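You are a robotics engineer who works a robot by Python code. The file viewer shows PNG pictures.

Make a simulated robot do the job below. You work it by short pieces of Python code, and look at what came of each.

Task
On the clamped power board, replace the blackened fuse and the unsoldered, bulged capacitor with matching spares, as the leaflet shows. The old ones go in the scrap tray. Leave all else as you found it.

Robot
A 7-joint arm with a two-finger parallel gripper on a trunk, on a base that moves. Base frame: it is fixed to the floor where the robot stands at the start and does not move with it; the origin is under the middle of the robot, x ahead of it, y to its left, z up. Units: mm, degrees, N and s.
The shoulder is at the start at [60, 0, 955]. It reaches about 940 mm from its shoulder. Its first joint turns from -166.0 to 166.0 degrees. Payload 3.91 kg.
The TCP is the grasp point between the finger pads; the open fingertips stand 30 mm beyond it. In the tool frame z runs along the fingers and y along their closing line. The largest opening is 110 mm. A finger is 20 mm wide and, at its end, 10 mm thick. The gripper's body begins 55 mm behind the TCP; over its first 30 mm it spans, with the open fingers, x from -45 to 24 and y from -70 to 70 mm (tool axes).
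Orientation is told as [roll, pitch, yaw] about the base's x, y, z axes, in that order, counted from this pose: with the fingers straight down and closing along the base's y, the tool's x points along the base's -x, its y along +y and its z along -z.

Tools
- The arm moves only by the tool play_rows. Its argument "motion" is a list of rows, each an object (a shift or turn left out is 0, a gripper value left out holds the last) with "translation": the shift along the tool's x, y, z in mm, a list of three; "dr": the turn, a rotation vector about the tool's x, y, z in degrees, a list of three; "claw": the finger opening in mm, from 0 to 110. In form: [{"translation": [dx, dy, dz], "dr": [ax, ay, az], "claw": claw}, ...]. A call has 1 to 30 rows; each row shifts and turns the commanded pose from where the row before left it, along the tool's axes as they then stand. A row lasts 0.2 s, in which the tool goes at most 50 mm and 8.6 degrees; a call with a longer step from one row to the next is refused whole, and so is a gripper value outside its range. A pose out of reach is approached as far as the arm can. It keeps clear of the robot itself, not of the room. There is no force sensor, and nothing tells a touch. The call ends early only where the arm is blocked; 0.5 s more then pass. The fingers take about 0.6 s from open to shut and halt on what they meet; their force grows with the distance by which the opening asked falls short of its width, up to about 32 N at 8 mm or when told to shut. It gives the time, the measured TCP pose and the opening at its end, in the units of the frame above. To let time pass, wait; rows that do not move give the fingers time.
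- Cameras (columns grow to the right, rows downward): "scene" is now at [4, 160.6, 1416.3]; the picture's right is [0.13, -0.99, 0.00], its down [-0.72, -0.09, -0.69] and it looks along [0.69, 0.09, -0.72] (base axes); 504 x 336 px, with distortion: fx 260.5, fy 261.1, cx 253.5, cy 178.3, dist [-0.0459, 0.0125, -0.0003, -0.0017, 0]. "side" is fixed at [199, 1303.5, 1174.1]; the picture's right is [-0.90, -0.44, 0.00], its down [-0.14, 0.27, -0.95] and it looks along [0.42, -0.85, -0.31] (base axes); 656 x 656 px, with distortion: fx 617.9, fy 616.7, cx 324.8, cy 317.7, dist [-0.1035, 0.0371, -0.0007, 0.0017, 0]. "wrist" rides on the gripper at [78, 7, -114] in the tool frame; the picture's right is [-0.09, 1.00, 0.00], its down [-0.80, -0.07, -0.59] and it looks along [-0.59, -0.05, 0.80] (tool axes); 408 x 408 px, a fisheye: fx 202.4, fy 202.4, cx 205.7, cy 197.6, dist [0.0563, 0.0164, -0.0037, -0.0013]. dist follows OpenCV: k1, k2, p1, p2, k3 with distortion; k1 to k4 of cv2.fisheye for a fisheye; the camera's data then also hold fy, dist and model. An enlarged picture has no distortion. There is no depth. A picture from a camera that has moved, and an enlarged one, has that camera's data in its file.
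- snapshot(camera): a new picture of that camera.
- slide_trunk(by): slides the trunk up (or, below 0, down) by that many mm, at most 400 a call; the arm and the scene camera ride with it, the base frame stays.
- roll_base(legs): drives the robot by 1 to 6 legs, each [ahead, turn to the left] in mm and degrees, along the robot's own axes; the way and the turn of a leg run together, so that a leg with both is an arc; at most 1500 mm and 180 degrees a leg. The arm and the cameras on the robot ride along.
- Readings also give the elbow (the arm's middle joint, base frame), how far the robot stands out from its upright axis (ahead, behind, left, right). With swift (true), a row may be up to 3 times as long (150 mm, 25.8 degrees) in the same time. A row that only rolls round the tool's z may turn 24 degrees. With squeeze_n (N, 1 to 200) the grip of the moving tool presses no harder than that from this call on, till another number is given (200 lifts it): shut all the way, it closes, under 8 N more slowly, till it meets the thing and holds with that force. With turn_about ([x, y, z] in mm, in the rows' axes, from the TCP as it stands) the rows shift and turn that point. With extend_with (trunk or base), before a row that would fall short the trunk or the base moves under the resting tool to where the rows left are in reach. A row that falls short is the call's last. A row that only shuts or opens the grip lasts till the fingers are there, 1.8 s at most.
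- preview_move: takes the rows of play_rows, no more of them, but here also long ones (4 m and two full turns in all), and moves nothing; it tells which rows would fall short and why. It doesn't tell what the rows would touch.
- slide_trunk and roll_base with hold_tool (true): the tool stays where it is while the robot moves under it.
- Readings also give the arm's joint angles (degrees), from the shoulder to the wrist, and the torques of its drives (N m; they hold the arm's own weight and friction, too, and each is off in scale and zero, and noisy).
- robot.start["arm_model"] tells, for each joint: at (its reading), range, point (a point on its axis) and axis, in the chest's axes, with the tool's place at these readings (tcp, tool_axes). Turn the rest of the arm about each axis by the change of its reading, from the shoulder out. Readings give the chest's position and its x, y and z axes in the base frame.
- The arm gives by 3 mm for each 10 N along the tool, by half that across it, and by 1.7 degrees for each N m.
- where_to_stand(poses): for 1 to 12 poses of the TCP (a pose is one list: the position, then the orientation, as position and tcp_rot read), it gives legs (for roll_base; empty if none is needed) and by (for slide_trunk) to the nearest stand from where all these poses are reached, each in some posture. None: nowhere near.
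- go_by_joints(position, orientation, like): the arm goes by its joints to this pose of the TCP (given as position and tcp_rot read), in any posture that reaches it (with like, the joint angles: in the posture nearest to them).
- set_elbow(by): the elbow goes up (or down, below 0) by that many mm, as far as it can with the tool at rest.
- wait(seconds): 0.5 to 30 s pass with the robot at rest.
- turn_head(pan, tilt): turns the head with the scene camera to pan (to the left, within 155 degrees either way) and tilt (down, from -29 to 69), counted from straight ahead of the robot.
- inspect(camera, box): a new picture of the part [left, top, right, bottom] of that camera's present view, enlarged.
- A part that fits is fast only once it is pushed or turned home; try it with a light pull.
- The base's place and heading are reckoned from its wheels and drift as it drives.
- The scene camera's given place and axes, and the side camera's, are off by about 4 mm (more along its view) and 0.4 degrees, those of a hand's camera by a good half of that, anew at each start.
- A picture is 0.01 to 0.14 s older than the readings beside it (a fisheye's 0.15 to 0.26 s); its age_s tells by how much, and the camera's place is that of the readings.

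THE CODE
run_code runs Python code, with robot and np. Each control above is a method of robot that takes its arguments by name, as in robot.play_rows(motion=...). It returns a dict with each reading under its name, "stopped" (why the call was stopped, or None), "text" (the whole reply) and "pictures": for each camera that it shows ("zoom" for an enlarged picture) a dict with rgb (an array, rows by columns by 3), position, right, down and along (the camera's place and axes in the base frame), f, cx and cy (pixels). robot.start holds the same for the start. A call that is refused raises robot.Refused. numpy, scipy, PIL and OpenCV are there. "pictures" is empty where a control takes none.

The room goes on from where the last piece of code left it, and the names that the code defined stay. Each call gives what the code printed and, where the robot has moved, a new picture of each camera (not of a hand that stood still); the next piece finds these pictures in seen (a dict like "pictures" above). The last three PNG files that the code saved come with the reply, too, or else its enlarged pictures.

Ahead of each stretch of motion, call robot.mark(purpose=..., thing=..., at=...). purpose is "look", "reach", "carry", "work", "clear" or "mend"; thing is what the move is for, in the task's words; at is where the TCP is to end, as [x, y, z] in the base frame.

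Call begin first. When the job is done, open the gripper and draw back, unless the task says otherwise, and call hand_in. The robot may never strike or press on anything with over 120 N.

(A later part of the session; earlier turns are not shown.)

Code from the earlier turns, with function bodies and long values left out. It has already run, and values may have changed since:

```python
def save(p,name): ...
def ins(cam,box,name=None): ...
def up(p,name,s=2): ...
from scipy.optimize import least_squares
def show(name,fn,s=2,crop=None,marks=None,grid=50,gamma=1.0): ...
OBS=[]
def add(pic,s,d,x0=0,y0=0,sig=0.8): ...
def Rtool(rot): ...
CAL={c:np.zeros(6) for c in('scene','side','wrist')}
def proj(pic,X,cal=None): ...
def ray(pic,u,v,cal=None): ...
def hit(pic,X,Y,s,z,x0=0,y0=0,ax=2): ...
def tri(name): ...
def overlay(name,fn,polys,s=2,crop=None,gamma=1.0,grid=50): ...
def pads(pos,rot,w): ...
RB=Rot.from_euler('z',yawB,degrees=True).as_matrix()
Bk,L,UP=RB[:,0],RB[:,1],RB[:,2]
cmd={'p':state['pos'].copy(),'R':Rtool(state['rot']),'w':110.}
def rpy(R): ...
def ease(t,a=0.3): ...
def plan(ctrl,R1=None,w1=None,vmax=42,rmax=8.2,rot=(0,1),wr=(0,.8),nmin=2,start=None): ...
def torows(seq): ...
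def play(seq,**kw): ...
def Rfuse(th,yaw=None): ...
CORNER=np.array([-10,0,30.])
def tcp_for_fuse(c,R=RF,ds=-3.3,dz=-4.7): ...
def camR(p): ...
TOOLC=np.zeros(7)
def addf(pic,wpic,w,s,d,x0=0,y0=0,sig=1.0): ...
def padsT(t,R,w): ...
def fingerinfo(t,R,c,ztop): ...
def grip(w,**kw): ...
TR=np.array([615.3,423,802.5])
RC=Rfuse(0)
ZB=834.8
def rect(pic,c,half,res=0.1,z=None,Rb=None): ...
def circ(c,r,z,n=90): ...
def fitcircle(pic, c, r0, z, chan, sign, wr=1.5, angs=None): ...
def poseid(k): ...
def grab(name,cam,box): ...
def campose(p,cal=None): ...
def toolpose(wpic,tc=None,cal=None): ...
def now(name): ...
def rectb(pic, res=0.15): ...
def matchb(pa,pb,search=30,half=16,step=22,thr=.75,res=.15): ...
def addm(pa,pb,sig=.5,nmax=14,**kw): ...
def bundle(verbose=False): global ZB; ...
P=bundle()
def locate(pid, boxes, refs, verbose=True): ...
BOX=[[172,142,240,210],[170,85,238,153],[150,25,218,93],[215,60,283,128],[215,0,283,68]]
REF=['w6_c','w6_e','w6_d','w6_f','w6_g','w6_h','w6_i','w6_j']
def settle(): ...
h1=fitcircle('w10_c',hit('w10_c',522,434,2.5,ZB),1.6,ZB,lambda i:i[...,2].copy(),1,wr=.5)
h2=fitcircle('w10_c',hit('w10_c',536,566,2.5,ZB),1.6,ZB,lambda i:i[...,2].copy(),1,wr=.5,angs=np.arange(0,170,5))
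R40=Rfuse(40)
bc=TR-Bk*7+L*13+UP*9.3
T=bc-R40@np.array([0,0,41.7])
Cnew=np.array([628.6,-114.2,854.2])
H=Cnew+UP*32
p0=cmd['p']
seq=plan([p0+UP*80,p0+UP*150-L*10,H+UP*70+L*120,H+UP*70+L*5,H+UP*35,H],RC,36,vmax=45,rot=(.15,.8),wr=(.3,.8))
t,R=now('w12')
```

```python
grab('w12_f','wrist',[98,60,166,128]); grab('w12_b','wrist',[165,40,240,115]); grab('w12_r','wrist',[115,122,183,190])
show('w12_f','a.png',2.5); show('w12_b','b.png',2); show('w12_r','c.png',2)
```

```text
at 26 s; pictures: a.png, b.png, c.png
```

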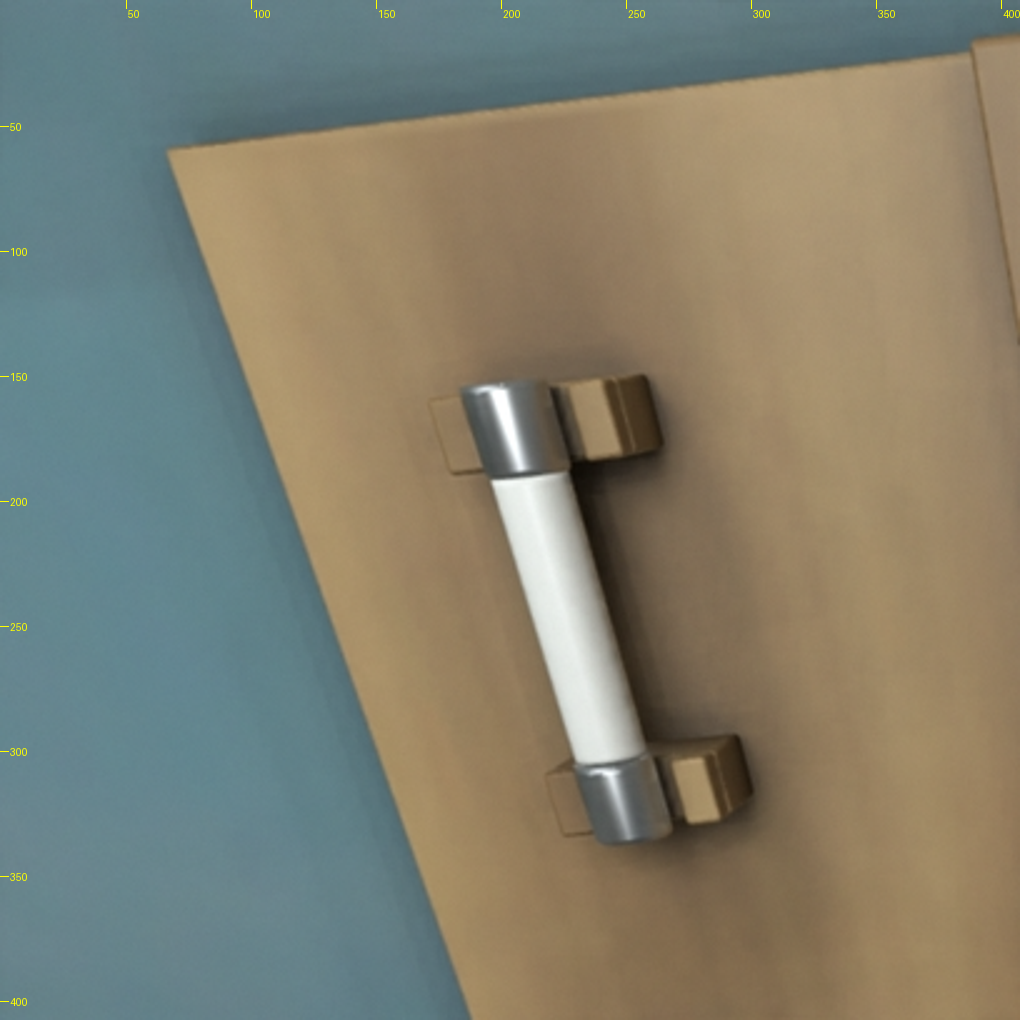

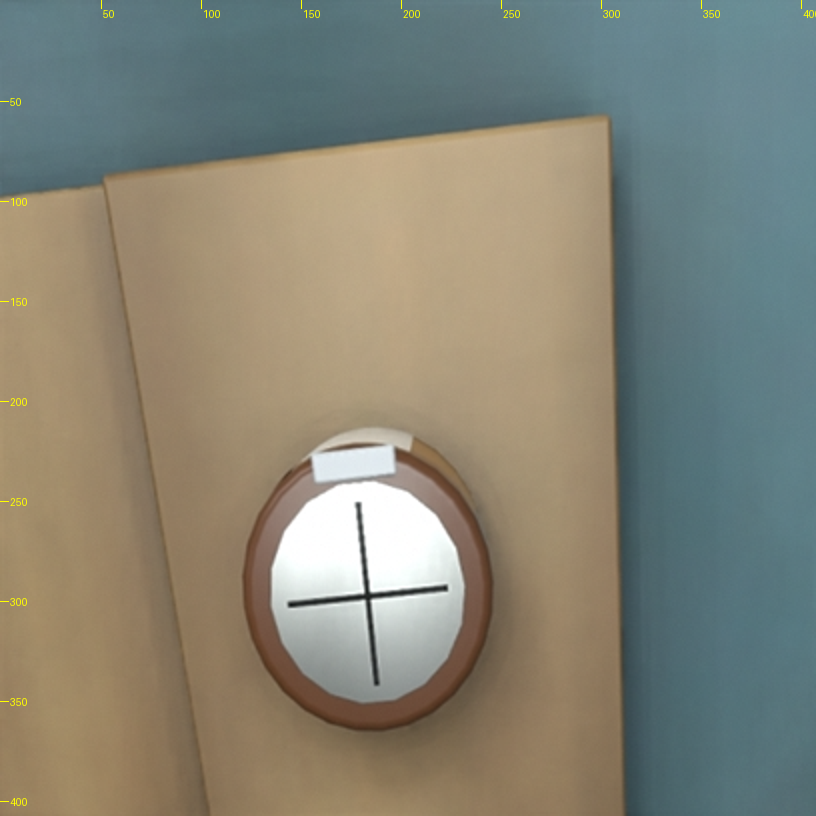

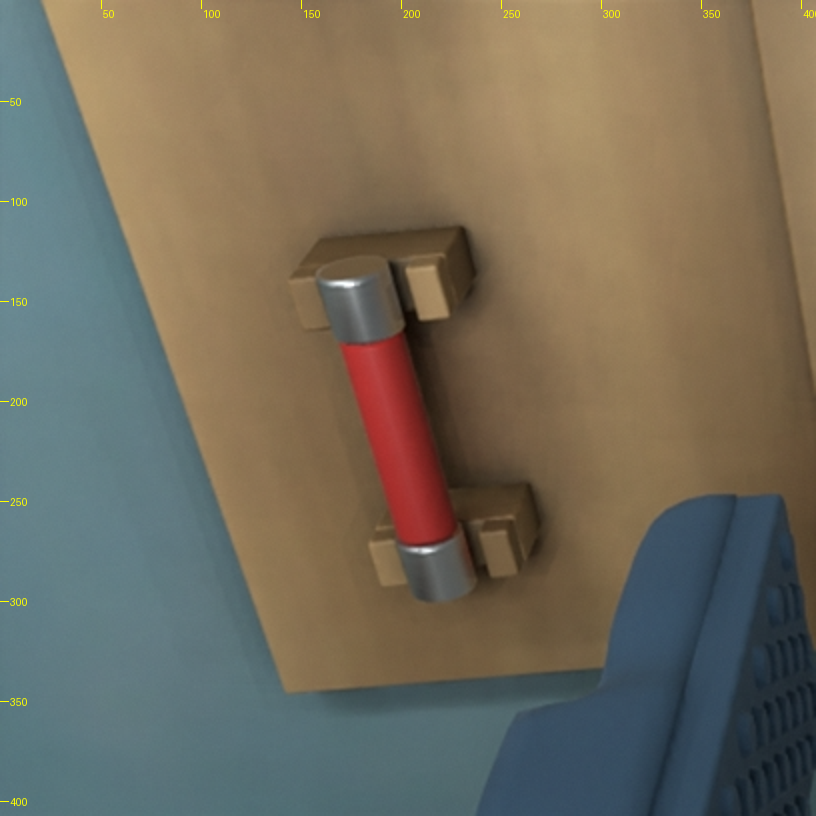

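```python
OBS[:]=[o for o in OBS if o[1] not in('rfL','rfR')]
add('w12_f',2.5,dict(plFL=(167,151),nfL=(516,427),nfR=(623,797),stFL=(972,42)))
add('w0_sp',2.5,dict(plFL=(992,431)))
add('sc1_sp',2.5,dict(plFL=(220,636),stFL=(252,402),stBL=(270,260),nfL=(337,534),nfR=(464,558)))
add('w12_b',2,dict(stFL=(104,179),stBL=(610,116),brown=(368,596)))
add('w12_r',2,dict(plFR=(286,692)))
add('w12_c',2.5,dict(stFR=(276,885),blue=(524,669)))
add('sd12',3.5,dict(blue=(534,420),brown=(299,515),stFR=(805,664)),160,200)
addf('sd12','w12_c',36,3.5,{(1,1):(360,323),(1,-1):(651,365)},160,200,1.0)
addf('w12_c','w12_c',36,2.5,{(1,-1):(164,627),(1,1):(843,569)})
CAL0={k:v.copy() for k,v in CAL.items()}; TOOLC0=TOOLC.copy(); ZB0=ZB; P0=P
P=bundle()
for n in('ring','blue','brown','nfL','nfR','stFR','stFL','plFL','plFR'): print(n,P[n])
t,R=toolpose('w12_c'); z=P['blue'][2]
a,b=hit('w12_c',513,562,2.5,z),hit('w12_c',535,773,2.5,z); d=a-b; print(np.degrees(np.arctan2(-d[0],d[1])))
a,b=hit('w12_c',641,660,2.5,z),hit('w12_c',408,680,2.5,z); d=a-b; print(np.degrees(np.arctan2(d[1],d[0])))
print((P['blue']-t)@RB)
c=P['blue']; overlay('w12_c','a.png',[circ(c,11,z-1.3),circ(c,11,z-32.5),circ(c,8.6,z)],2.5)
```

```text
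rms 0.5352393025758132 match rms 0.9234296196423467 ZB 834.9854515858713 tool [-0.29  0.05  0.53  0.03  0.01 -0.    0.75]
scene [ 0.9  -2.01 -0.43 -0.03  0.1  -0.3 ]
side [-0.66  3.78 -0.75 -0.28 -0.1  -0.07]
wrist [ 1.13  0.83 -0.25  0.34 -0.01  0.03]
w0 [ 0.56  0.46 -0.4  -0.04 -0.01  0.04]
w1 [-0.39 -0.43 -0.25  0.02 -0.07 -0.05]
w2 [-0.18 -0.58  0.06  0.06  0.04 -0.07]
w6 [ 0.7   1.26  0.14 -0.02  0.01  0.12]
w7 [-0.9   0.93 -1.65 -0.02 -0.03 -0.02]
w8 [ 0.11 -0.86  0.49 -0.03 -0.   -0.02]
w9 [ 0.43 -1.22 -0.01 -0.1  -0.04 -0.15]
w10 [-0.26 -0.87  0.18 -0.04  0.05 -0.01]
w12 [-0.36 -0.32  0.81  0.07  0.   -0.04]
  res ('w0_b1', 'w0_b1', 110, -1, 1) [-0.1   2.33]
  res ('sd1', 'w1_f', 24, 1, 1) [-1.94  0.24]
w0 [ 411.64  -26.24 1006.22] [-0.02 -0.03 -0.04] read [ 411.5  -26.2 1006. ] [0. 0. 0.]
w1 [555.05 196.05 901.64] [  0.03  31.69 -98.3 ] read [554.6 195.6 902.7] [  0.   31.6 -98.3]
w12 [ 628.09 -114.31  886.69] [  0.22   0.16 -98.53] read [ 628.3 -114.   887.1] [  0.2   0.2 -98.5]
w2 [555.84 196.97 870.11] [ -0.13  31.99 -98.37] read [556.8 197.5 869.6] [ -0.1  32.  -98.4]
w6 [557.44 134.88 910.07] [ -0.05   0.1  -98.63] read [556.9 135.2 909.9] [ -0.1   0.1 -98.7]
ring [557.48 136.98 834.94]
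blue [ 628.55 -114.09  845.68]
brown [637.35 -54.71 845.75]
nfL [579.28 -32.9  815.68]
nfR [575.51 -58.65 815.97]
stFR [ 602.21 -142.77  813.02]
stFL [620.34 -19.49 811.95]
plFL [557.87 -10.27 803.83]
plFR [ 539.85 -133.75  803.96]
-8.328265545437796
-8.308390016292387
[  0.43   0.29 -41.01]
at 26 s; pictures: a.png
```

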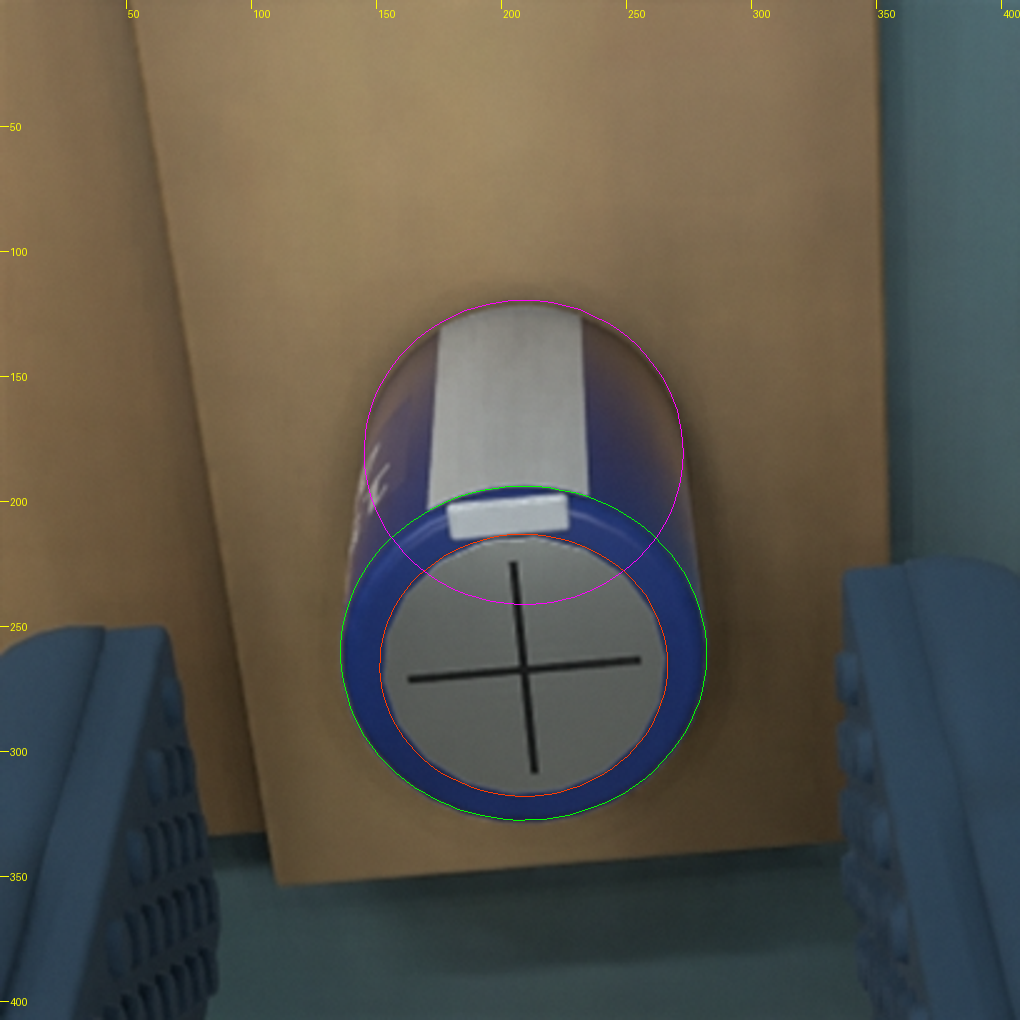

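```python
HOLE=np.array([P['ring'][0]+.04,P['ring'][1]-.02,ZB])
G=np.array([*P['blue'][:2],854.7]); tgt=np.array([628.6,-114.15,854.4])
robot.mark(purpose='reach',thing='spare capacitor 150uF 450V',at=[round(float(x),1) for x in G])
r=play(plan([tgt+UP*20,tgt],None,None,vmax=12)); settle()
t,R=now('w13'); print(t,rpy(R)); show('w13','a.png',2.5)
grab('sd13','side',[375,205,485,315]); overlay('sd13','c.png',padsT(t,R,36),3.5,crop=(160,200,480,480),gamma=.8)
```

```text
t 27.2 stopped None pos [ 626.8 -115.   855.2] cmd [ 628.6  -114.15  854.4 ] err [-1.8  -0.85  0.8 ] rot [  0.2   0.2 -98.5] cmdrot [  0.     0.   -98.38] w 35.5
   j [-0.7, 40.2, -18.6, 85.5, 14.5, 56.4, 76.7] tq [1.15, -22.94, -2.71, -6.37, 0.09, -0.07, -0.11] elbow [332.0, -8.7, 1221.8] trunk [-400.0, 210.0]
[ 627.69 -115.34  854.94] [  0.26   0.08 -98.57]
at 28 s; pictures: scene, wrist, side, a.png, c.png
```

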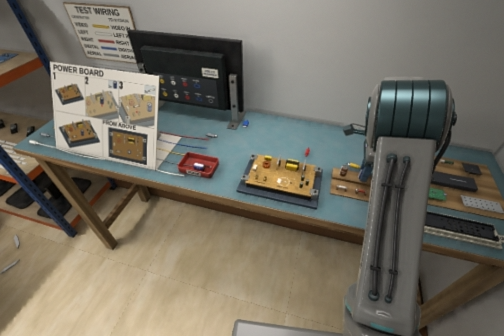

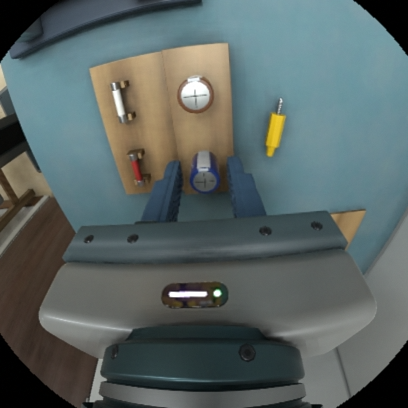

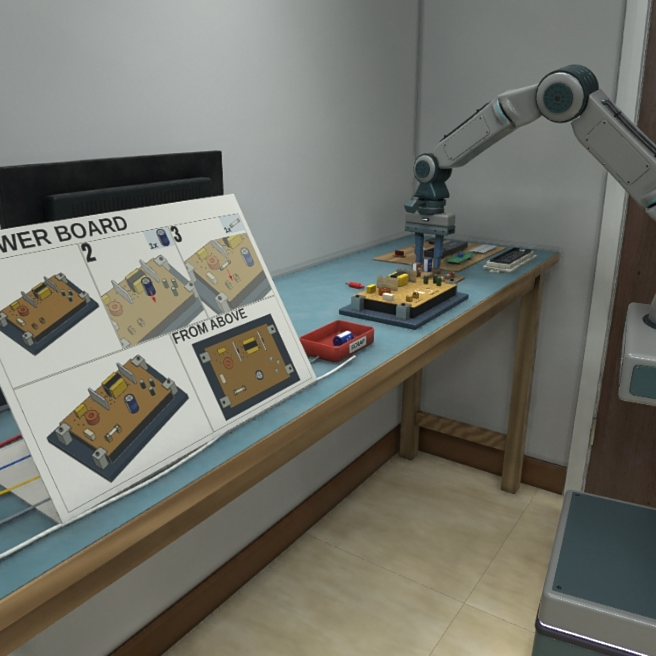

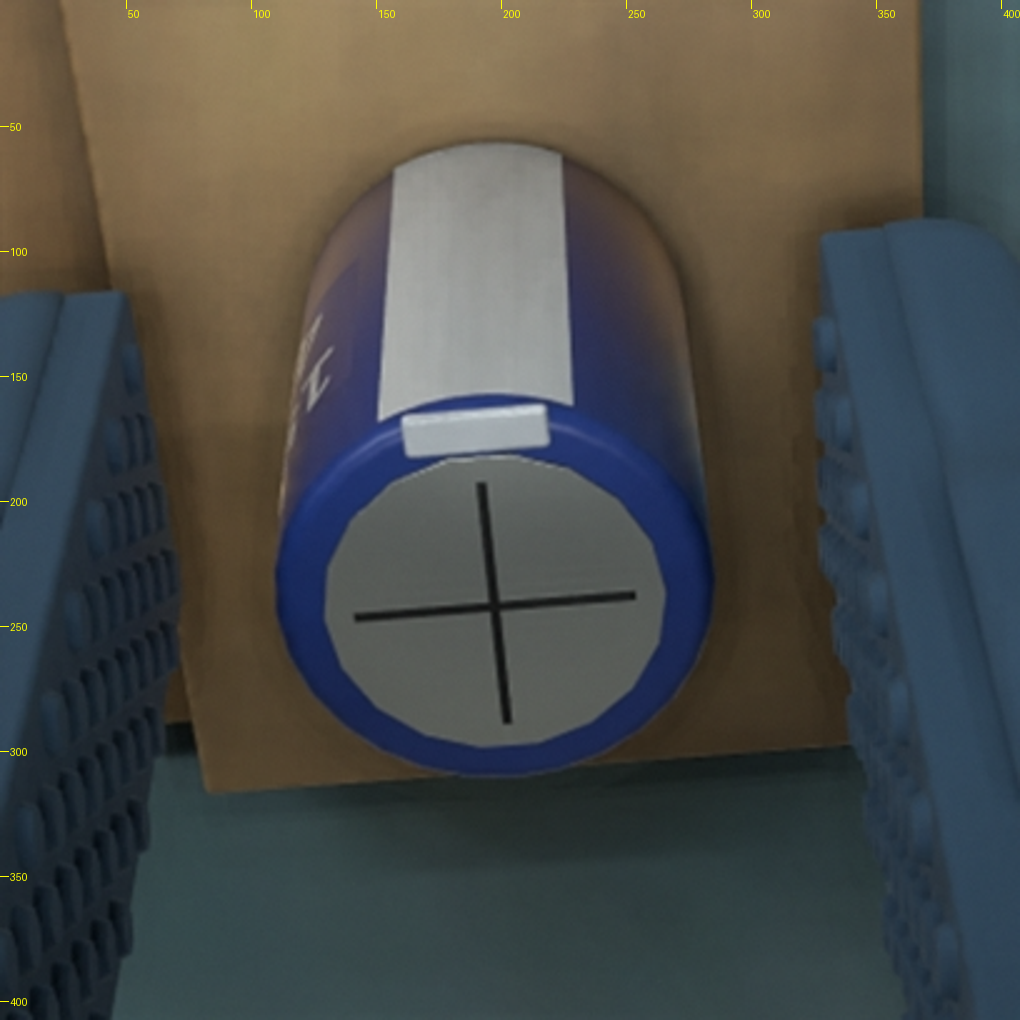

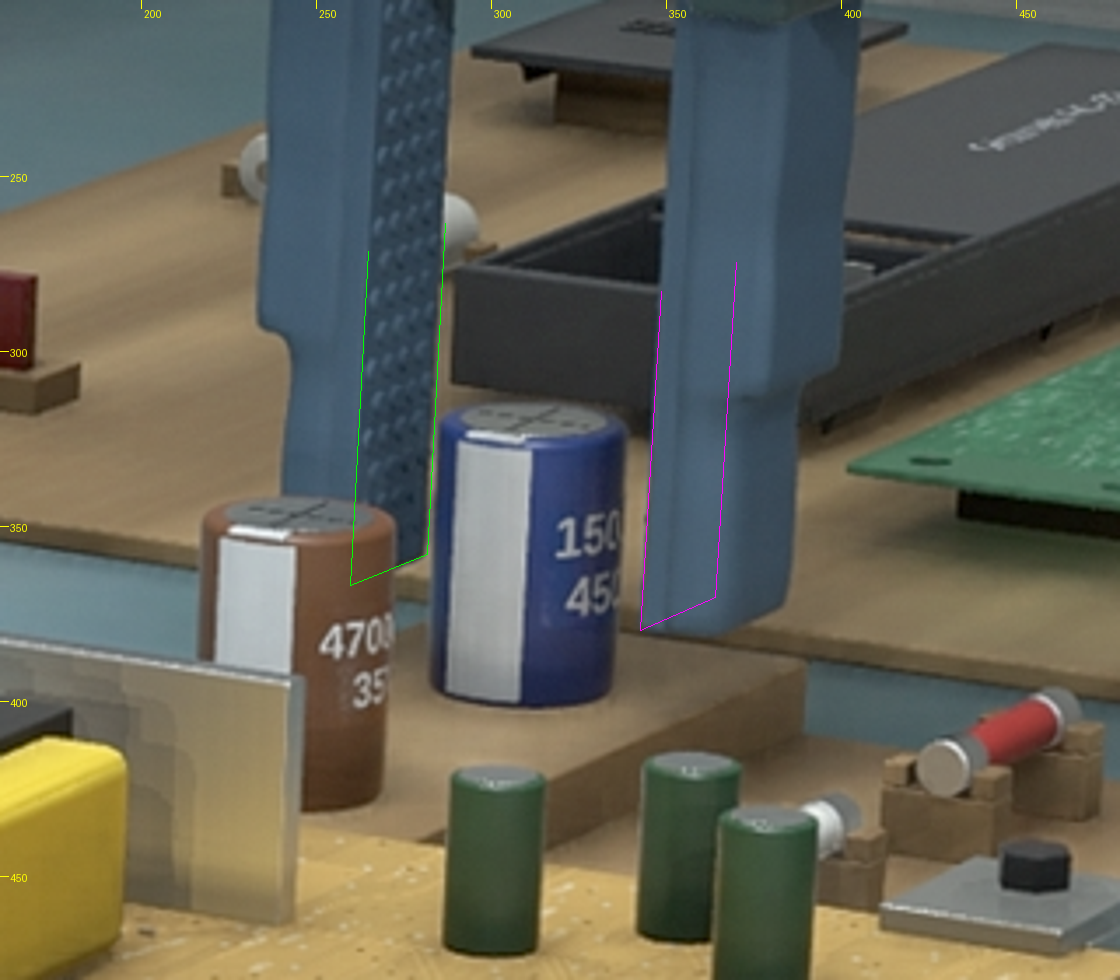

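```python
def intool(pic,X,Y,s,zt,x0=0,y0=0):
    t,R=toolpose(pic); C,d=ray(pic,X/s-.5+x0,Y/s-.5+y0); C=R.T@(C-t); d=R.T@d
    return C+d*(zt-C[2])/d[2]
o=intool('w13',495,606,2.5,9.2); print('offset in tool',o)
p1=cmd['p']+RC@np.array([o[0],o[1],0])*.9
r=play([dict(p=p1,R=RC,w=31.),dict(p=p1,R=RC,w=0.)],squeeze_n=30)
t,R=now('w14'); show('w14','a.png',2.5)
if 18<r['width']<23.5:
    robot.mark(purpose='carry',thing='spare capacitor 150uF 450V',at=[round(float(x),1) for x in HOLE+UP*41.7])
    p0=cmd['p']; H=HOLE+UP*(47.7+14)
    seq=plan([p0+UP*16],vmax=6)
    r=play(seq)
    t,R=now('w15'); show('w15','b.png',2.5)
    grab('sd15','side',[375,205,485,315]); show('sd15','c.png',3.5,crop=(160,200,480,480),gamma=.8)
```

```text
offset in tool [1.29 0.59 9.2 ]
t 28.6 stopped None pos [ 626.7 -113.6  854.6] cmd [ 629.3  -113.08  854.4 ] err [-2.6  -0.52  0.2 ] rot [  0.2   0.2 -98.5] cmdrot [  0.     0.   -98.38] w 20.3
   j [-0.8, 40.3, -18.6, 85.3, 14.5, 56.5, 76.8] tq [1.03, -23.16, -2.76, -5.64, 0.05, 0.0, -0.11] elbow [334.3, -6.6, 1221.1] trunk [-400.0, 210.0]
t 29.8 stopped None pos [ 628.7 -113.1  870.1] cmd [ 629.3  -113.08  870.4 ] err [-0.6  -0.02 -0.3 ] rot [  0.2   0.2 -98.5] cmdrot [  0.     0.   -98.38] w 20.3
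   j [-1.0, 39.2, -18.9, 84.5, 14.2, 58.3, 77.2] tq [1.51, -22.72, -2.49, -5.94, 0.06, -0.06, -0.09] elbow [326.0, -6.9, 1227.6] trunk [-400.0, 210.0]
at 30 s; pictures: scene, wrist, side, a.png, b.png, c.png
```

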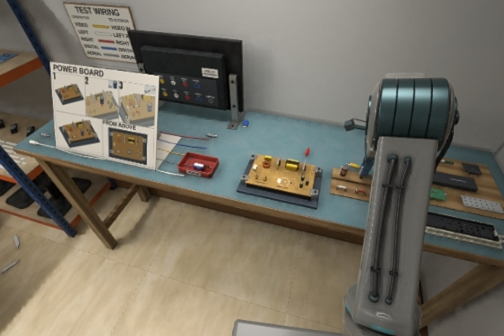

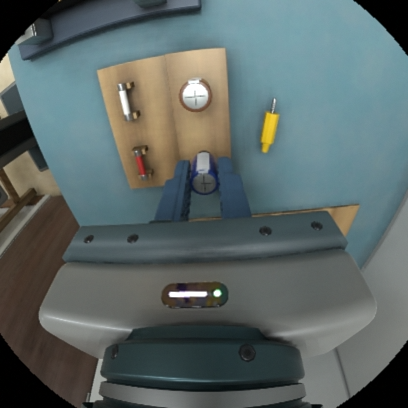

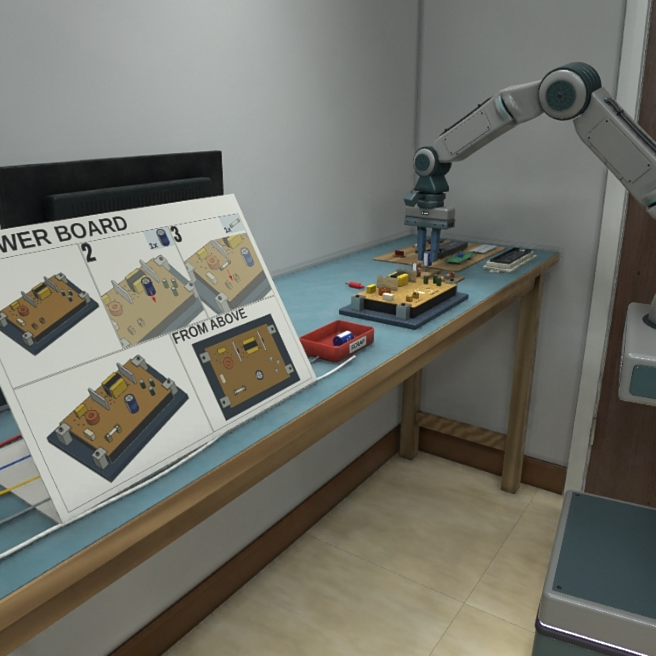

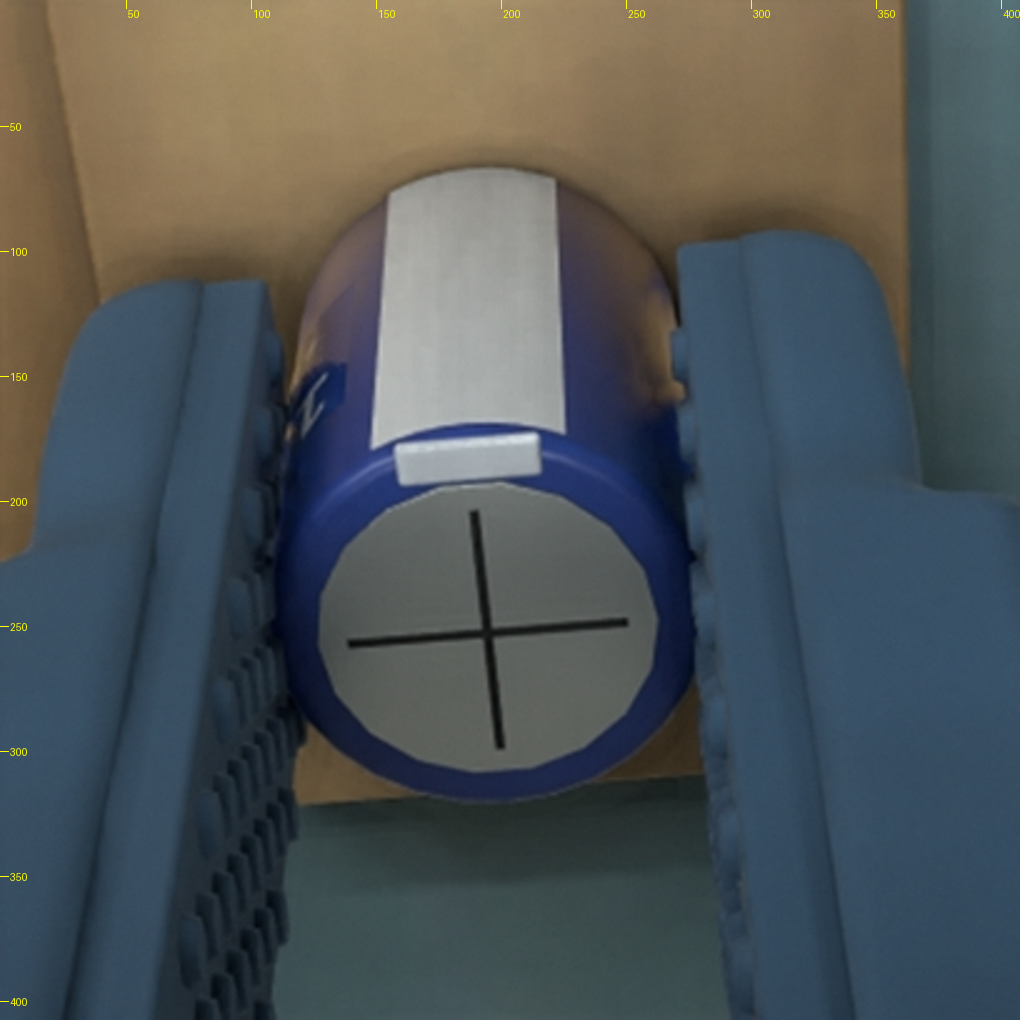

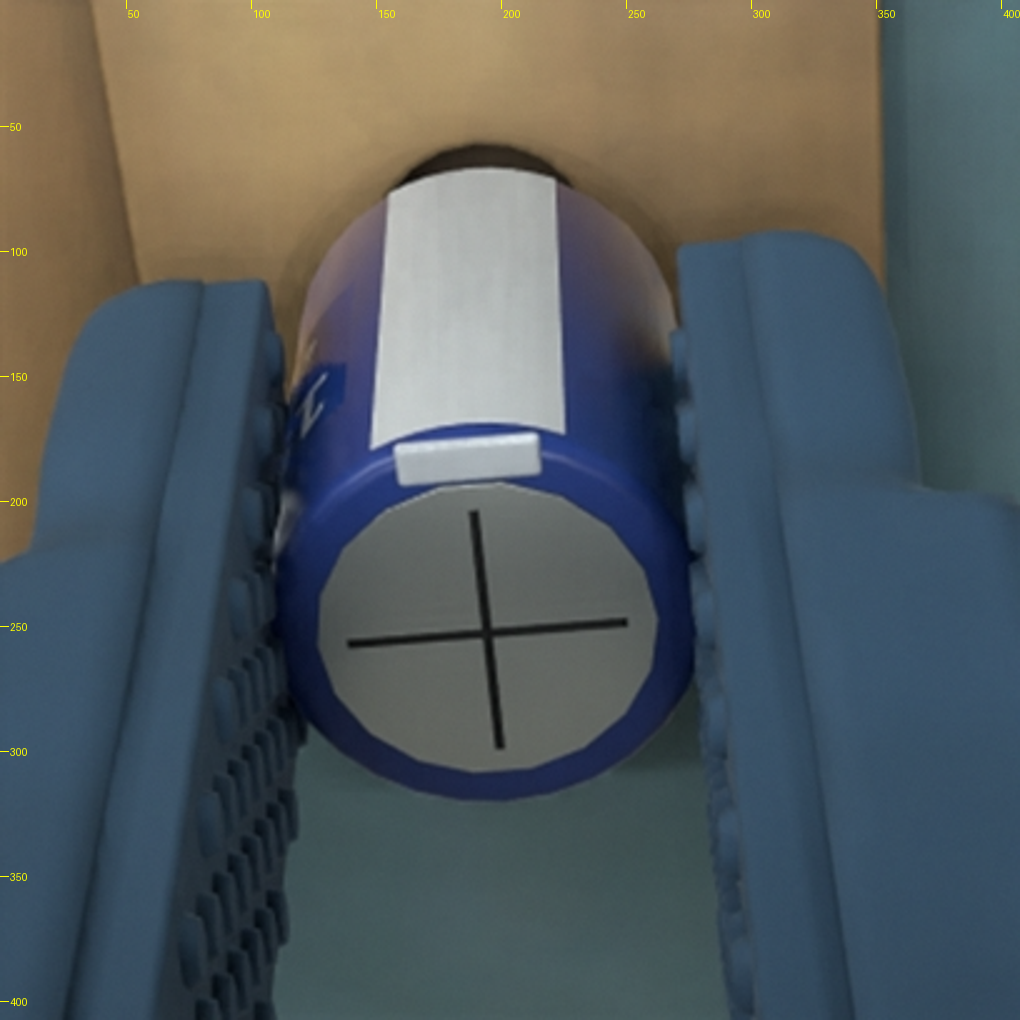

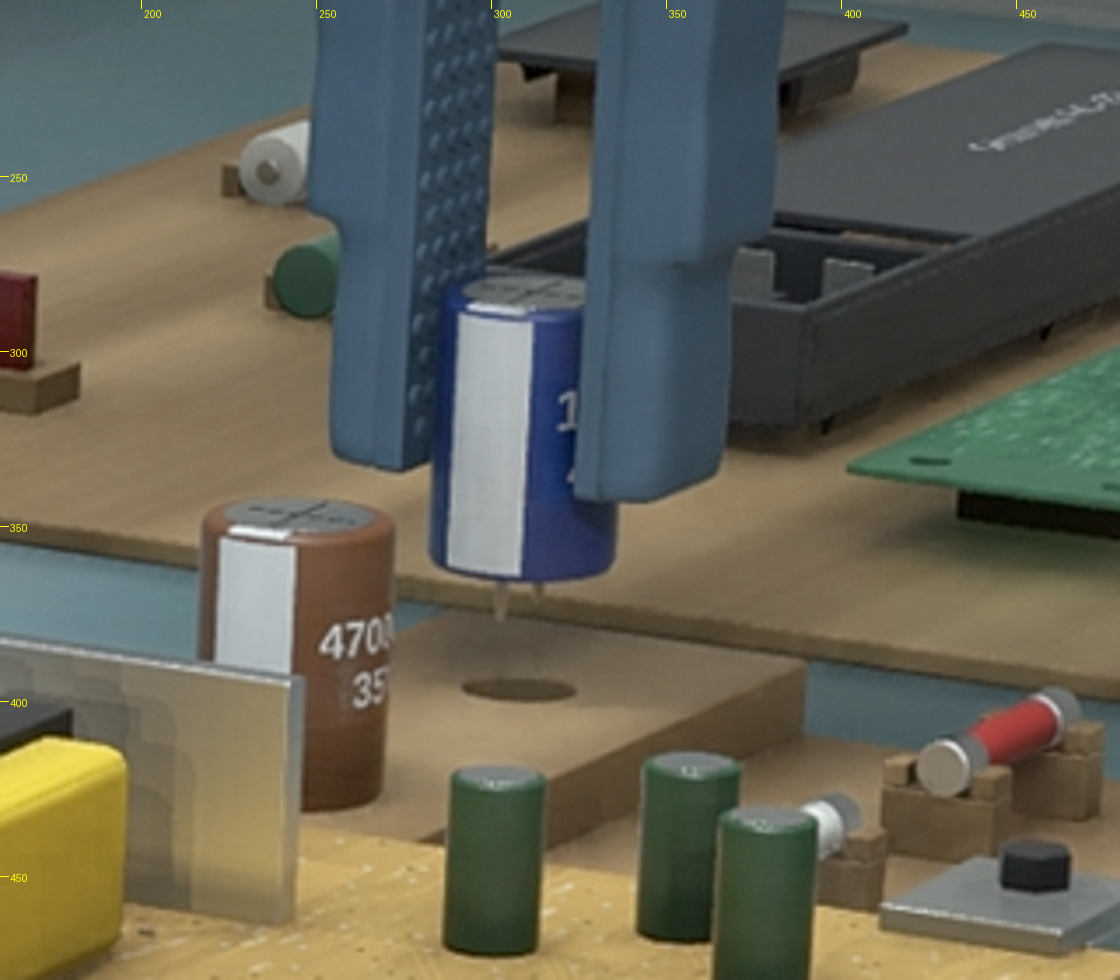

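```python
p0=cmd['p']; H=HOLE+UP*(47.7+4.5)+L*.3
seq=plan([p0+UP*70,p0+UP*85+L*30,H+UP*50-L*50,H+UP*55,H+UP*25,H],vmax=36,nmin=10)
for s in seq: print((s['p']-UP*47.7).round(0),end=' ')
print(min(s['p'][2]-47.7 for s in seq if -75<s['p'][1]<105))
assert min(s['p'][2]-47.7 for s in seq if 0<s['p'][1]<105)>870
r=play(seq); settle()
t,R=locate('w16',BOX,REF); print((t-HOLE)@RB)
grab('sd16','side',[375,235,485,345]); grab('sc16','scene',[240,148,324,204])
show('w16_0','a.png',2.5); show('sd16','b.png',7,crop=(220,190,380,360),gamma=.8,grid=10); show('sc16','c.png',6,crop=(200,110,340,240),gamma=.7,grid=10)
```

```text
[ 629. -113.  830.] [ 629. -109.  851.] [624. -91. 874.] [615. -60. 886.] [604. -27. 891.] [593.   6. 892.] [582.  39. 891.] [572.  72. 888.] [563. 105. 881.] [558. 131. 867.] [558. 137. 847.] [558. 137. 839.] 881.3194861424166
t 32.6 stopped None pos [556.2 137.1 886.9] cmd [557.56 137.25 887.19] err [-1.36 -0.15 -0.29] rot [ -0.1   0.  -98.4] cmdrot [  0.     0.   -98.38] w 20.3
   j [-28.0, 29.0, -16.8, 98.8, 10.1, 53.8, 105.7] tq [0.7, -20.16, -2.04, -5.47, 0.0, -0.09, -0.07] elbow [257.5, 91.4, 1272.6] trunk [-400.0, 210.0]
w16 n 1754 rms px 0.26 corr [ 0.08 -1.65 -0.45 -0.09  0.04  0.01] tool [556.38 137.52 887.45] [ -0.09  -0.05 -98.52]
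[-1.21  0.39 52.47]
at 33 s; pictures: scene, wrist, side, a.png, b.png, c.png
```

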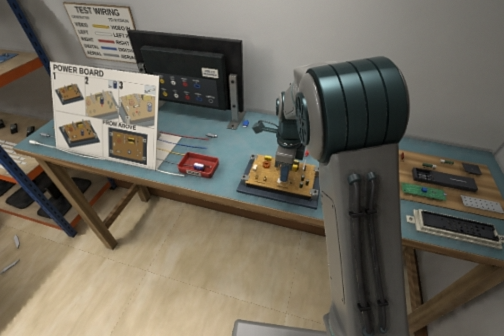

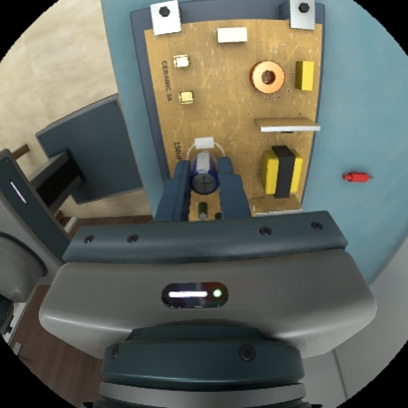

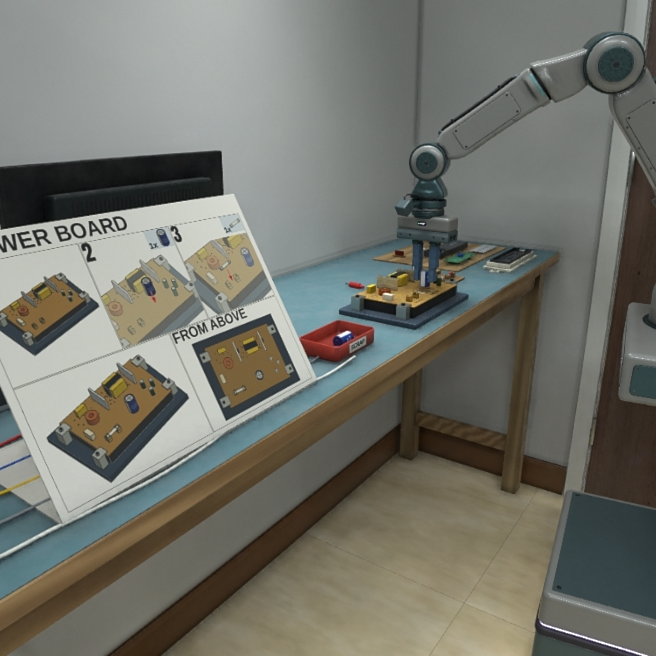

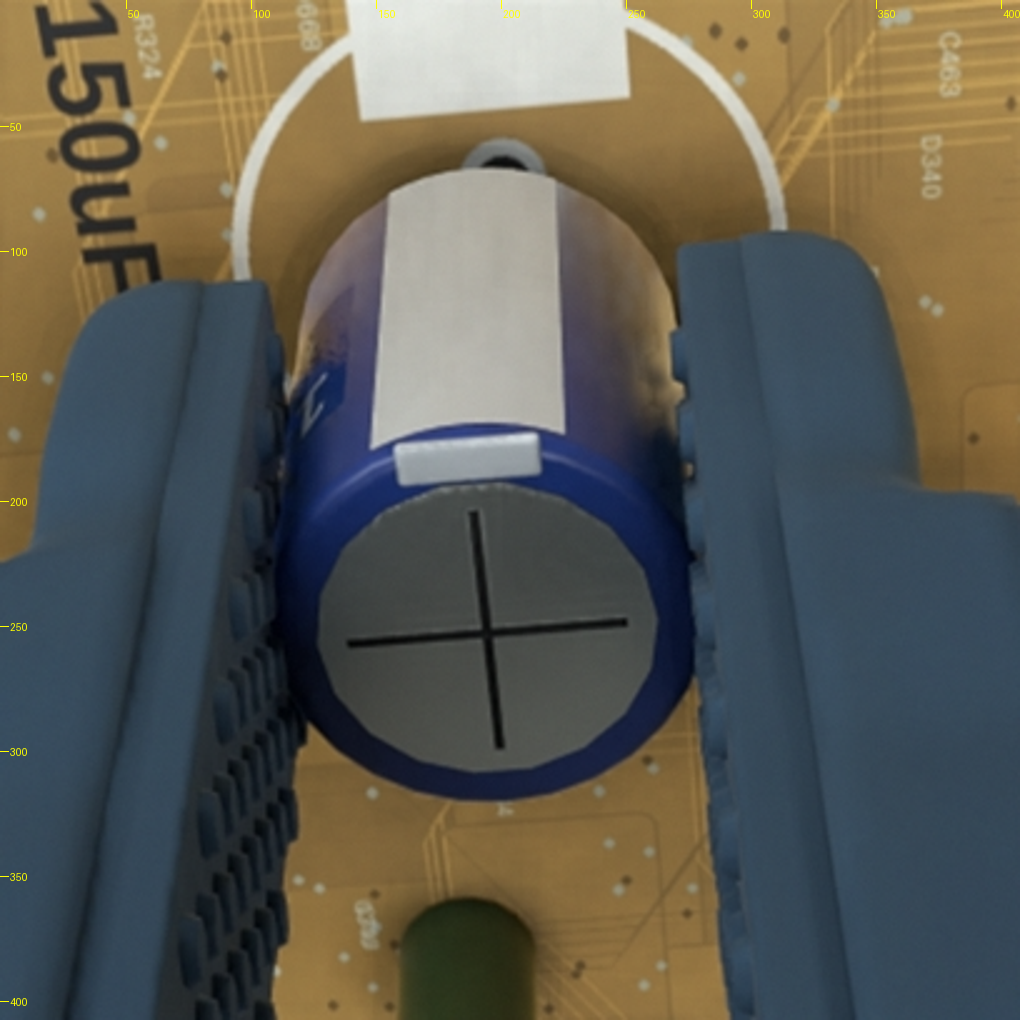

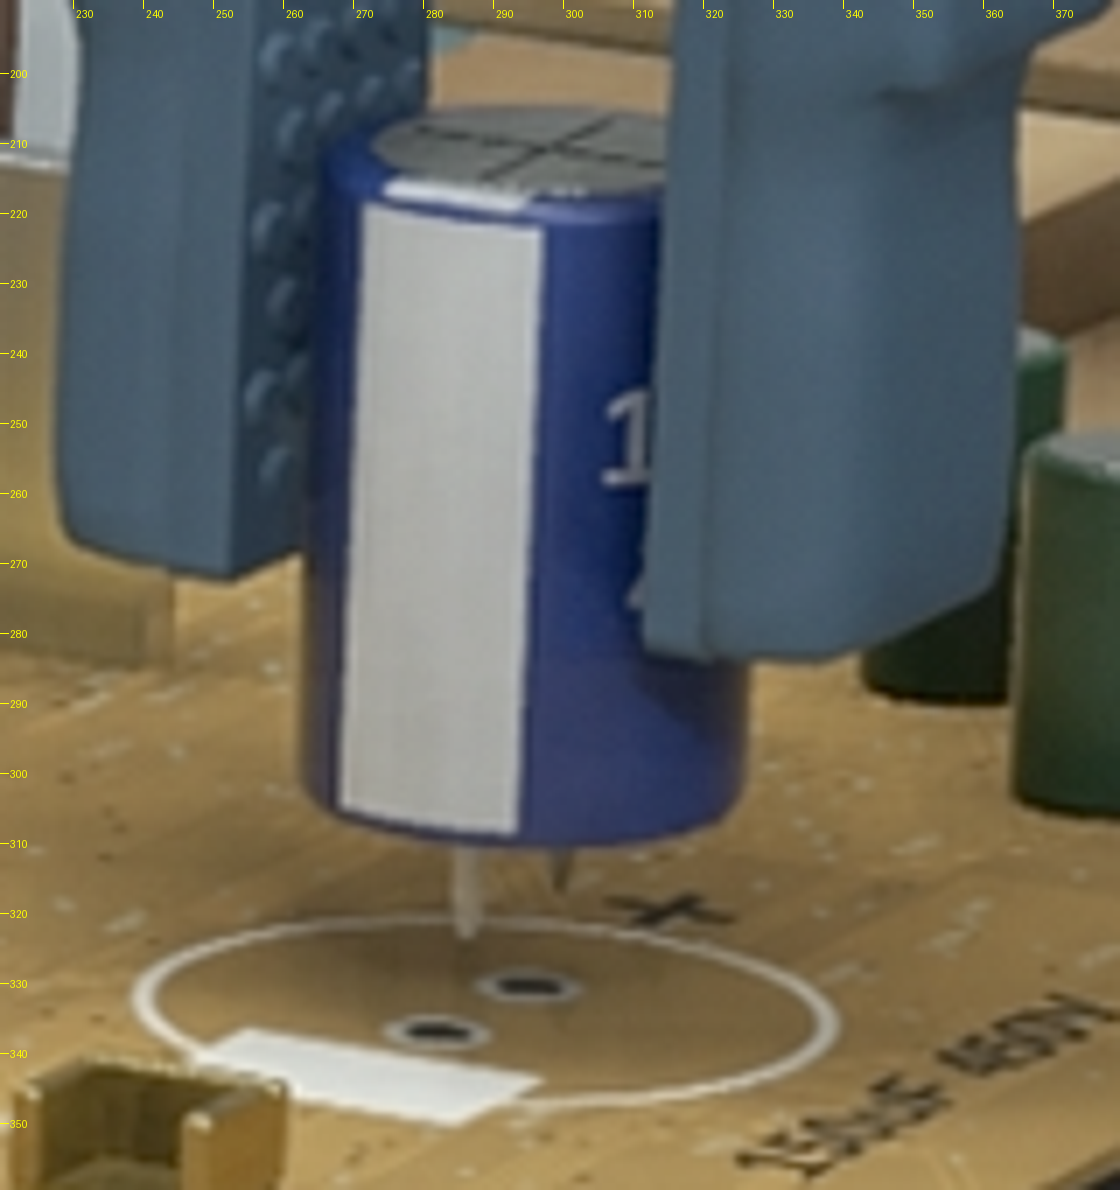

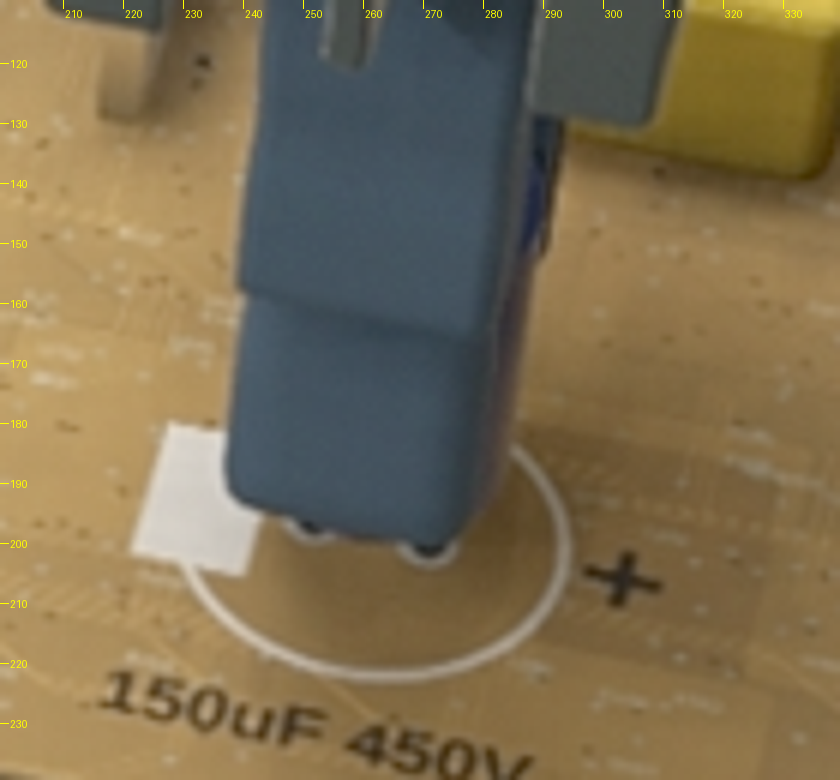

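```python
def relocate(pid,n=5,refs=REF):
    pics=[f'{pid}_{i}' for i in range(n)]; M=[]
    for pb in pics:
        for pa in refs: M+=[(pb,X,ub) for X,ua,ub in matchb(pa,pb,step=16)]
    def f(x):
        CAL[pid]=x; r=[x/np.array([.8,.8,.8,.1,.1,.1])]
        for pb in pics:
            mm=[m for m in M if m[0]==pb]
            if mm: r.append(((proj(pb,np.array([m[1] for m in mm]))-np.array([m[2] for m in mm]))/.7).ravel())
        return np.concatenate(r)
    CAL[pid]=least_squares(f,CAL[pid],loss='soft_l1').x
relocate('w7'); relocate('w10')
h1=fitcircle('w10_c',hit('w10_c',522,434,2.5,ZB),1.6,ZB,lambda i:i[...,2].copy(),1,wr=.5)
h2=fitcircle('w10_c',hit('w10_c',536,566,2.5,ZB),1.6,ZB,lambda i:i[...,2].copy(),1,wr=.5,angs=np.arange(0,170,5))
print('holes',(h1[0]+h2[0])/2,HOLE)
def tri2(*obs):
    A=np.zeros((3,3));b=np.zeros(3); rs=[]
    for pic,X,Y,s,x0,y0,wt in obs:
        C,d=ray(pic,X/s-.5+x0,Y/s-.5+y0); M=np.eye(3)-np.outer(d,d); A+=M*wt;b+=M@C*wt; rs.append((C,M))
    X=np.linalg.solve(A,b); return X,[round(float(np.linalg.norm(M@(X-C))),2) for C,M in rs]
old={};new={}
for k,a,b in (('bf',(383,203),(338,646)),('bb',(548,186),(213,625)),('tf',(361,455),(360,216)),('tb',(553,438),(232,198))):
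    old[k],e=tri2(('w7_0',*a,2.5,0,0,4),('sd6',*b,5,310,270,1)); print('old',k,(old[k]-HOLE)@RB,e)
for k,a,b in (('bf',(389,193),(516,834)),('bb',(557,180),(338,806)),('tf',(371,450),(543,230)),('tb',(566,433),(364,206)),('x',(487,633),(545,150))):
    new[k],e=tri2(('w16_0',*a,2.5,0,0,4),('sd16',*b,7,220,190,1)); print('new',k,(new[k]-HOLE)@RB,e,(new[k]-old[k])@RB if k in old else '')
for q,l in (((467,939),5),((560,893),-5),((437,1031),5),((529,986),-5)):
    C,d=ray('sd16',q[0]/7-.5+220,q[1]/7-.5+190); s=((HOLE+L*l-C)@L)/(d@L); print((C+s*d-HOLE)@RB)
```

```text
holes [557.54 136.94] [557.52 136.96 834.99]
old bf [-4.74  9.97  1.16] [0.01, 0.03]
old bb [ 4.67 10.11  1.15] [0.03, 0.12]
old tf [-4.71 10.22 31.22] [0.04, 0.14]
old tb [ 4.68 10.27 31.15] [0.01, 0.03]
new bf [-6.01 10.1  12.04] [0.05, 0.2] [-1.28  0.14 10.88]
new bb [ 3.48 10.01 11.97] [0.03, 0.13] [-1.19 -0.1  10.82]
new tf [-5.85 10.18 42.05] [0.04, 0.15] [-1.15 -0.04 10.83]
new tb [ 3.56 10.2  41.94] [0.02, 0.09] [-1.11 -0.07 10.79]
new x [-1.16  0.23 43.41] [0.0, 0.01] 
[-1.49  5.    4.96]
[-1.58 -5.    5.05]
[-0.14  5.    0.09]
[-0.18 -5.    0.1 ]
at 33 s; pictures: none, as the robot has not moved
```

```python
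tA,RA=toolpose('w16_0')
SEAT=tA+Bk*1.27+L*0.02-UP*10.83   # tool position with the capacitor seated
r=play(plan([cmd['p']+Bk*1.27-UP*3.3],vmax=3,nmin=2)); settle()
t,R=locate('w17',BOX,REF); print('rel seat',(t+R@[0,0,47.7]-SEAT-RA@[0,0,47.7])@RB)
grab('sd17','side',[375,235,485,345]); show('sd17','b.png',8,crop=(230,270,350,360),gamma=.8,grid=10)
```

```text
t 33.7 stopped None pos [558.  135.4 885.2] cmd [558.82 137.07 883.89] err [-0.82 -1.67  1.31] rot [ -0.1   0.  -98.4] cmdrot [  0.     0.   -98.38] w 20.3
   j [-27.8, 29.5, -16.7, 98.6, 10.2, 53.5, 105.6] tq [1.16, -19.73, -2.08, -5.85, 0.03, -0.01, -0.09] elbow [256.6, 92.8, 1268.7] trunk [-400.0, 210.0]
w17 n 1715 rms px 0.27 corr [-0.11 -0.29 -0.2  -0.03 -0.05 -0.01] tool [558.63 137.13 884.06] [ -0.08  -0.06 -98.51]
rel seat [ 1.02 -0.08  7.44]
at 34 s; pictures: scene, wrist, side, b.png
```

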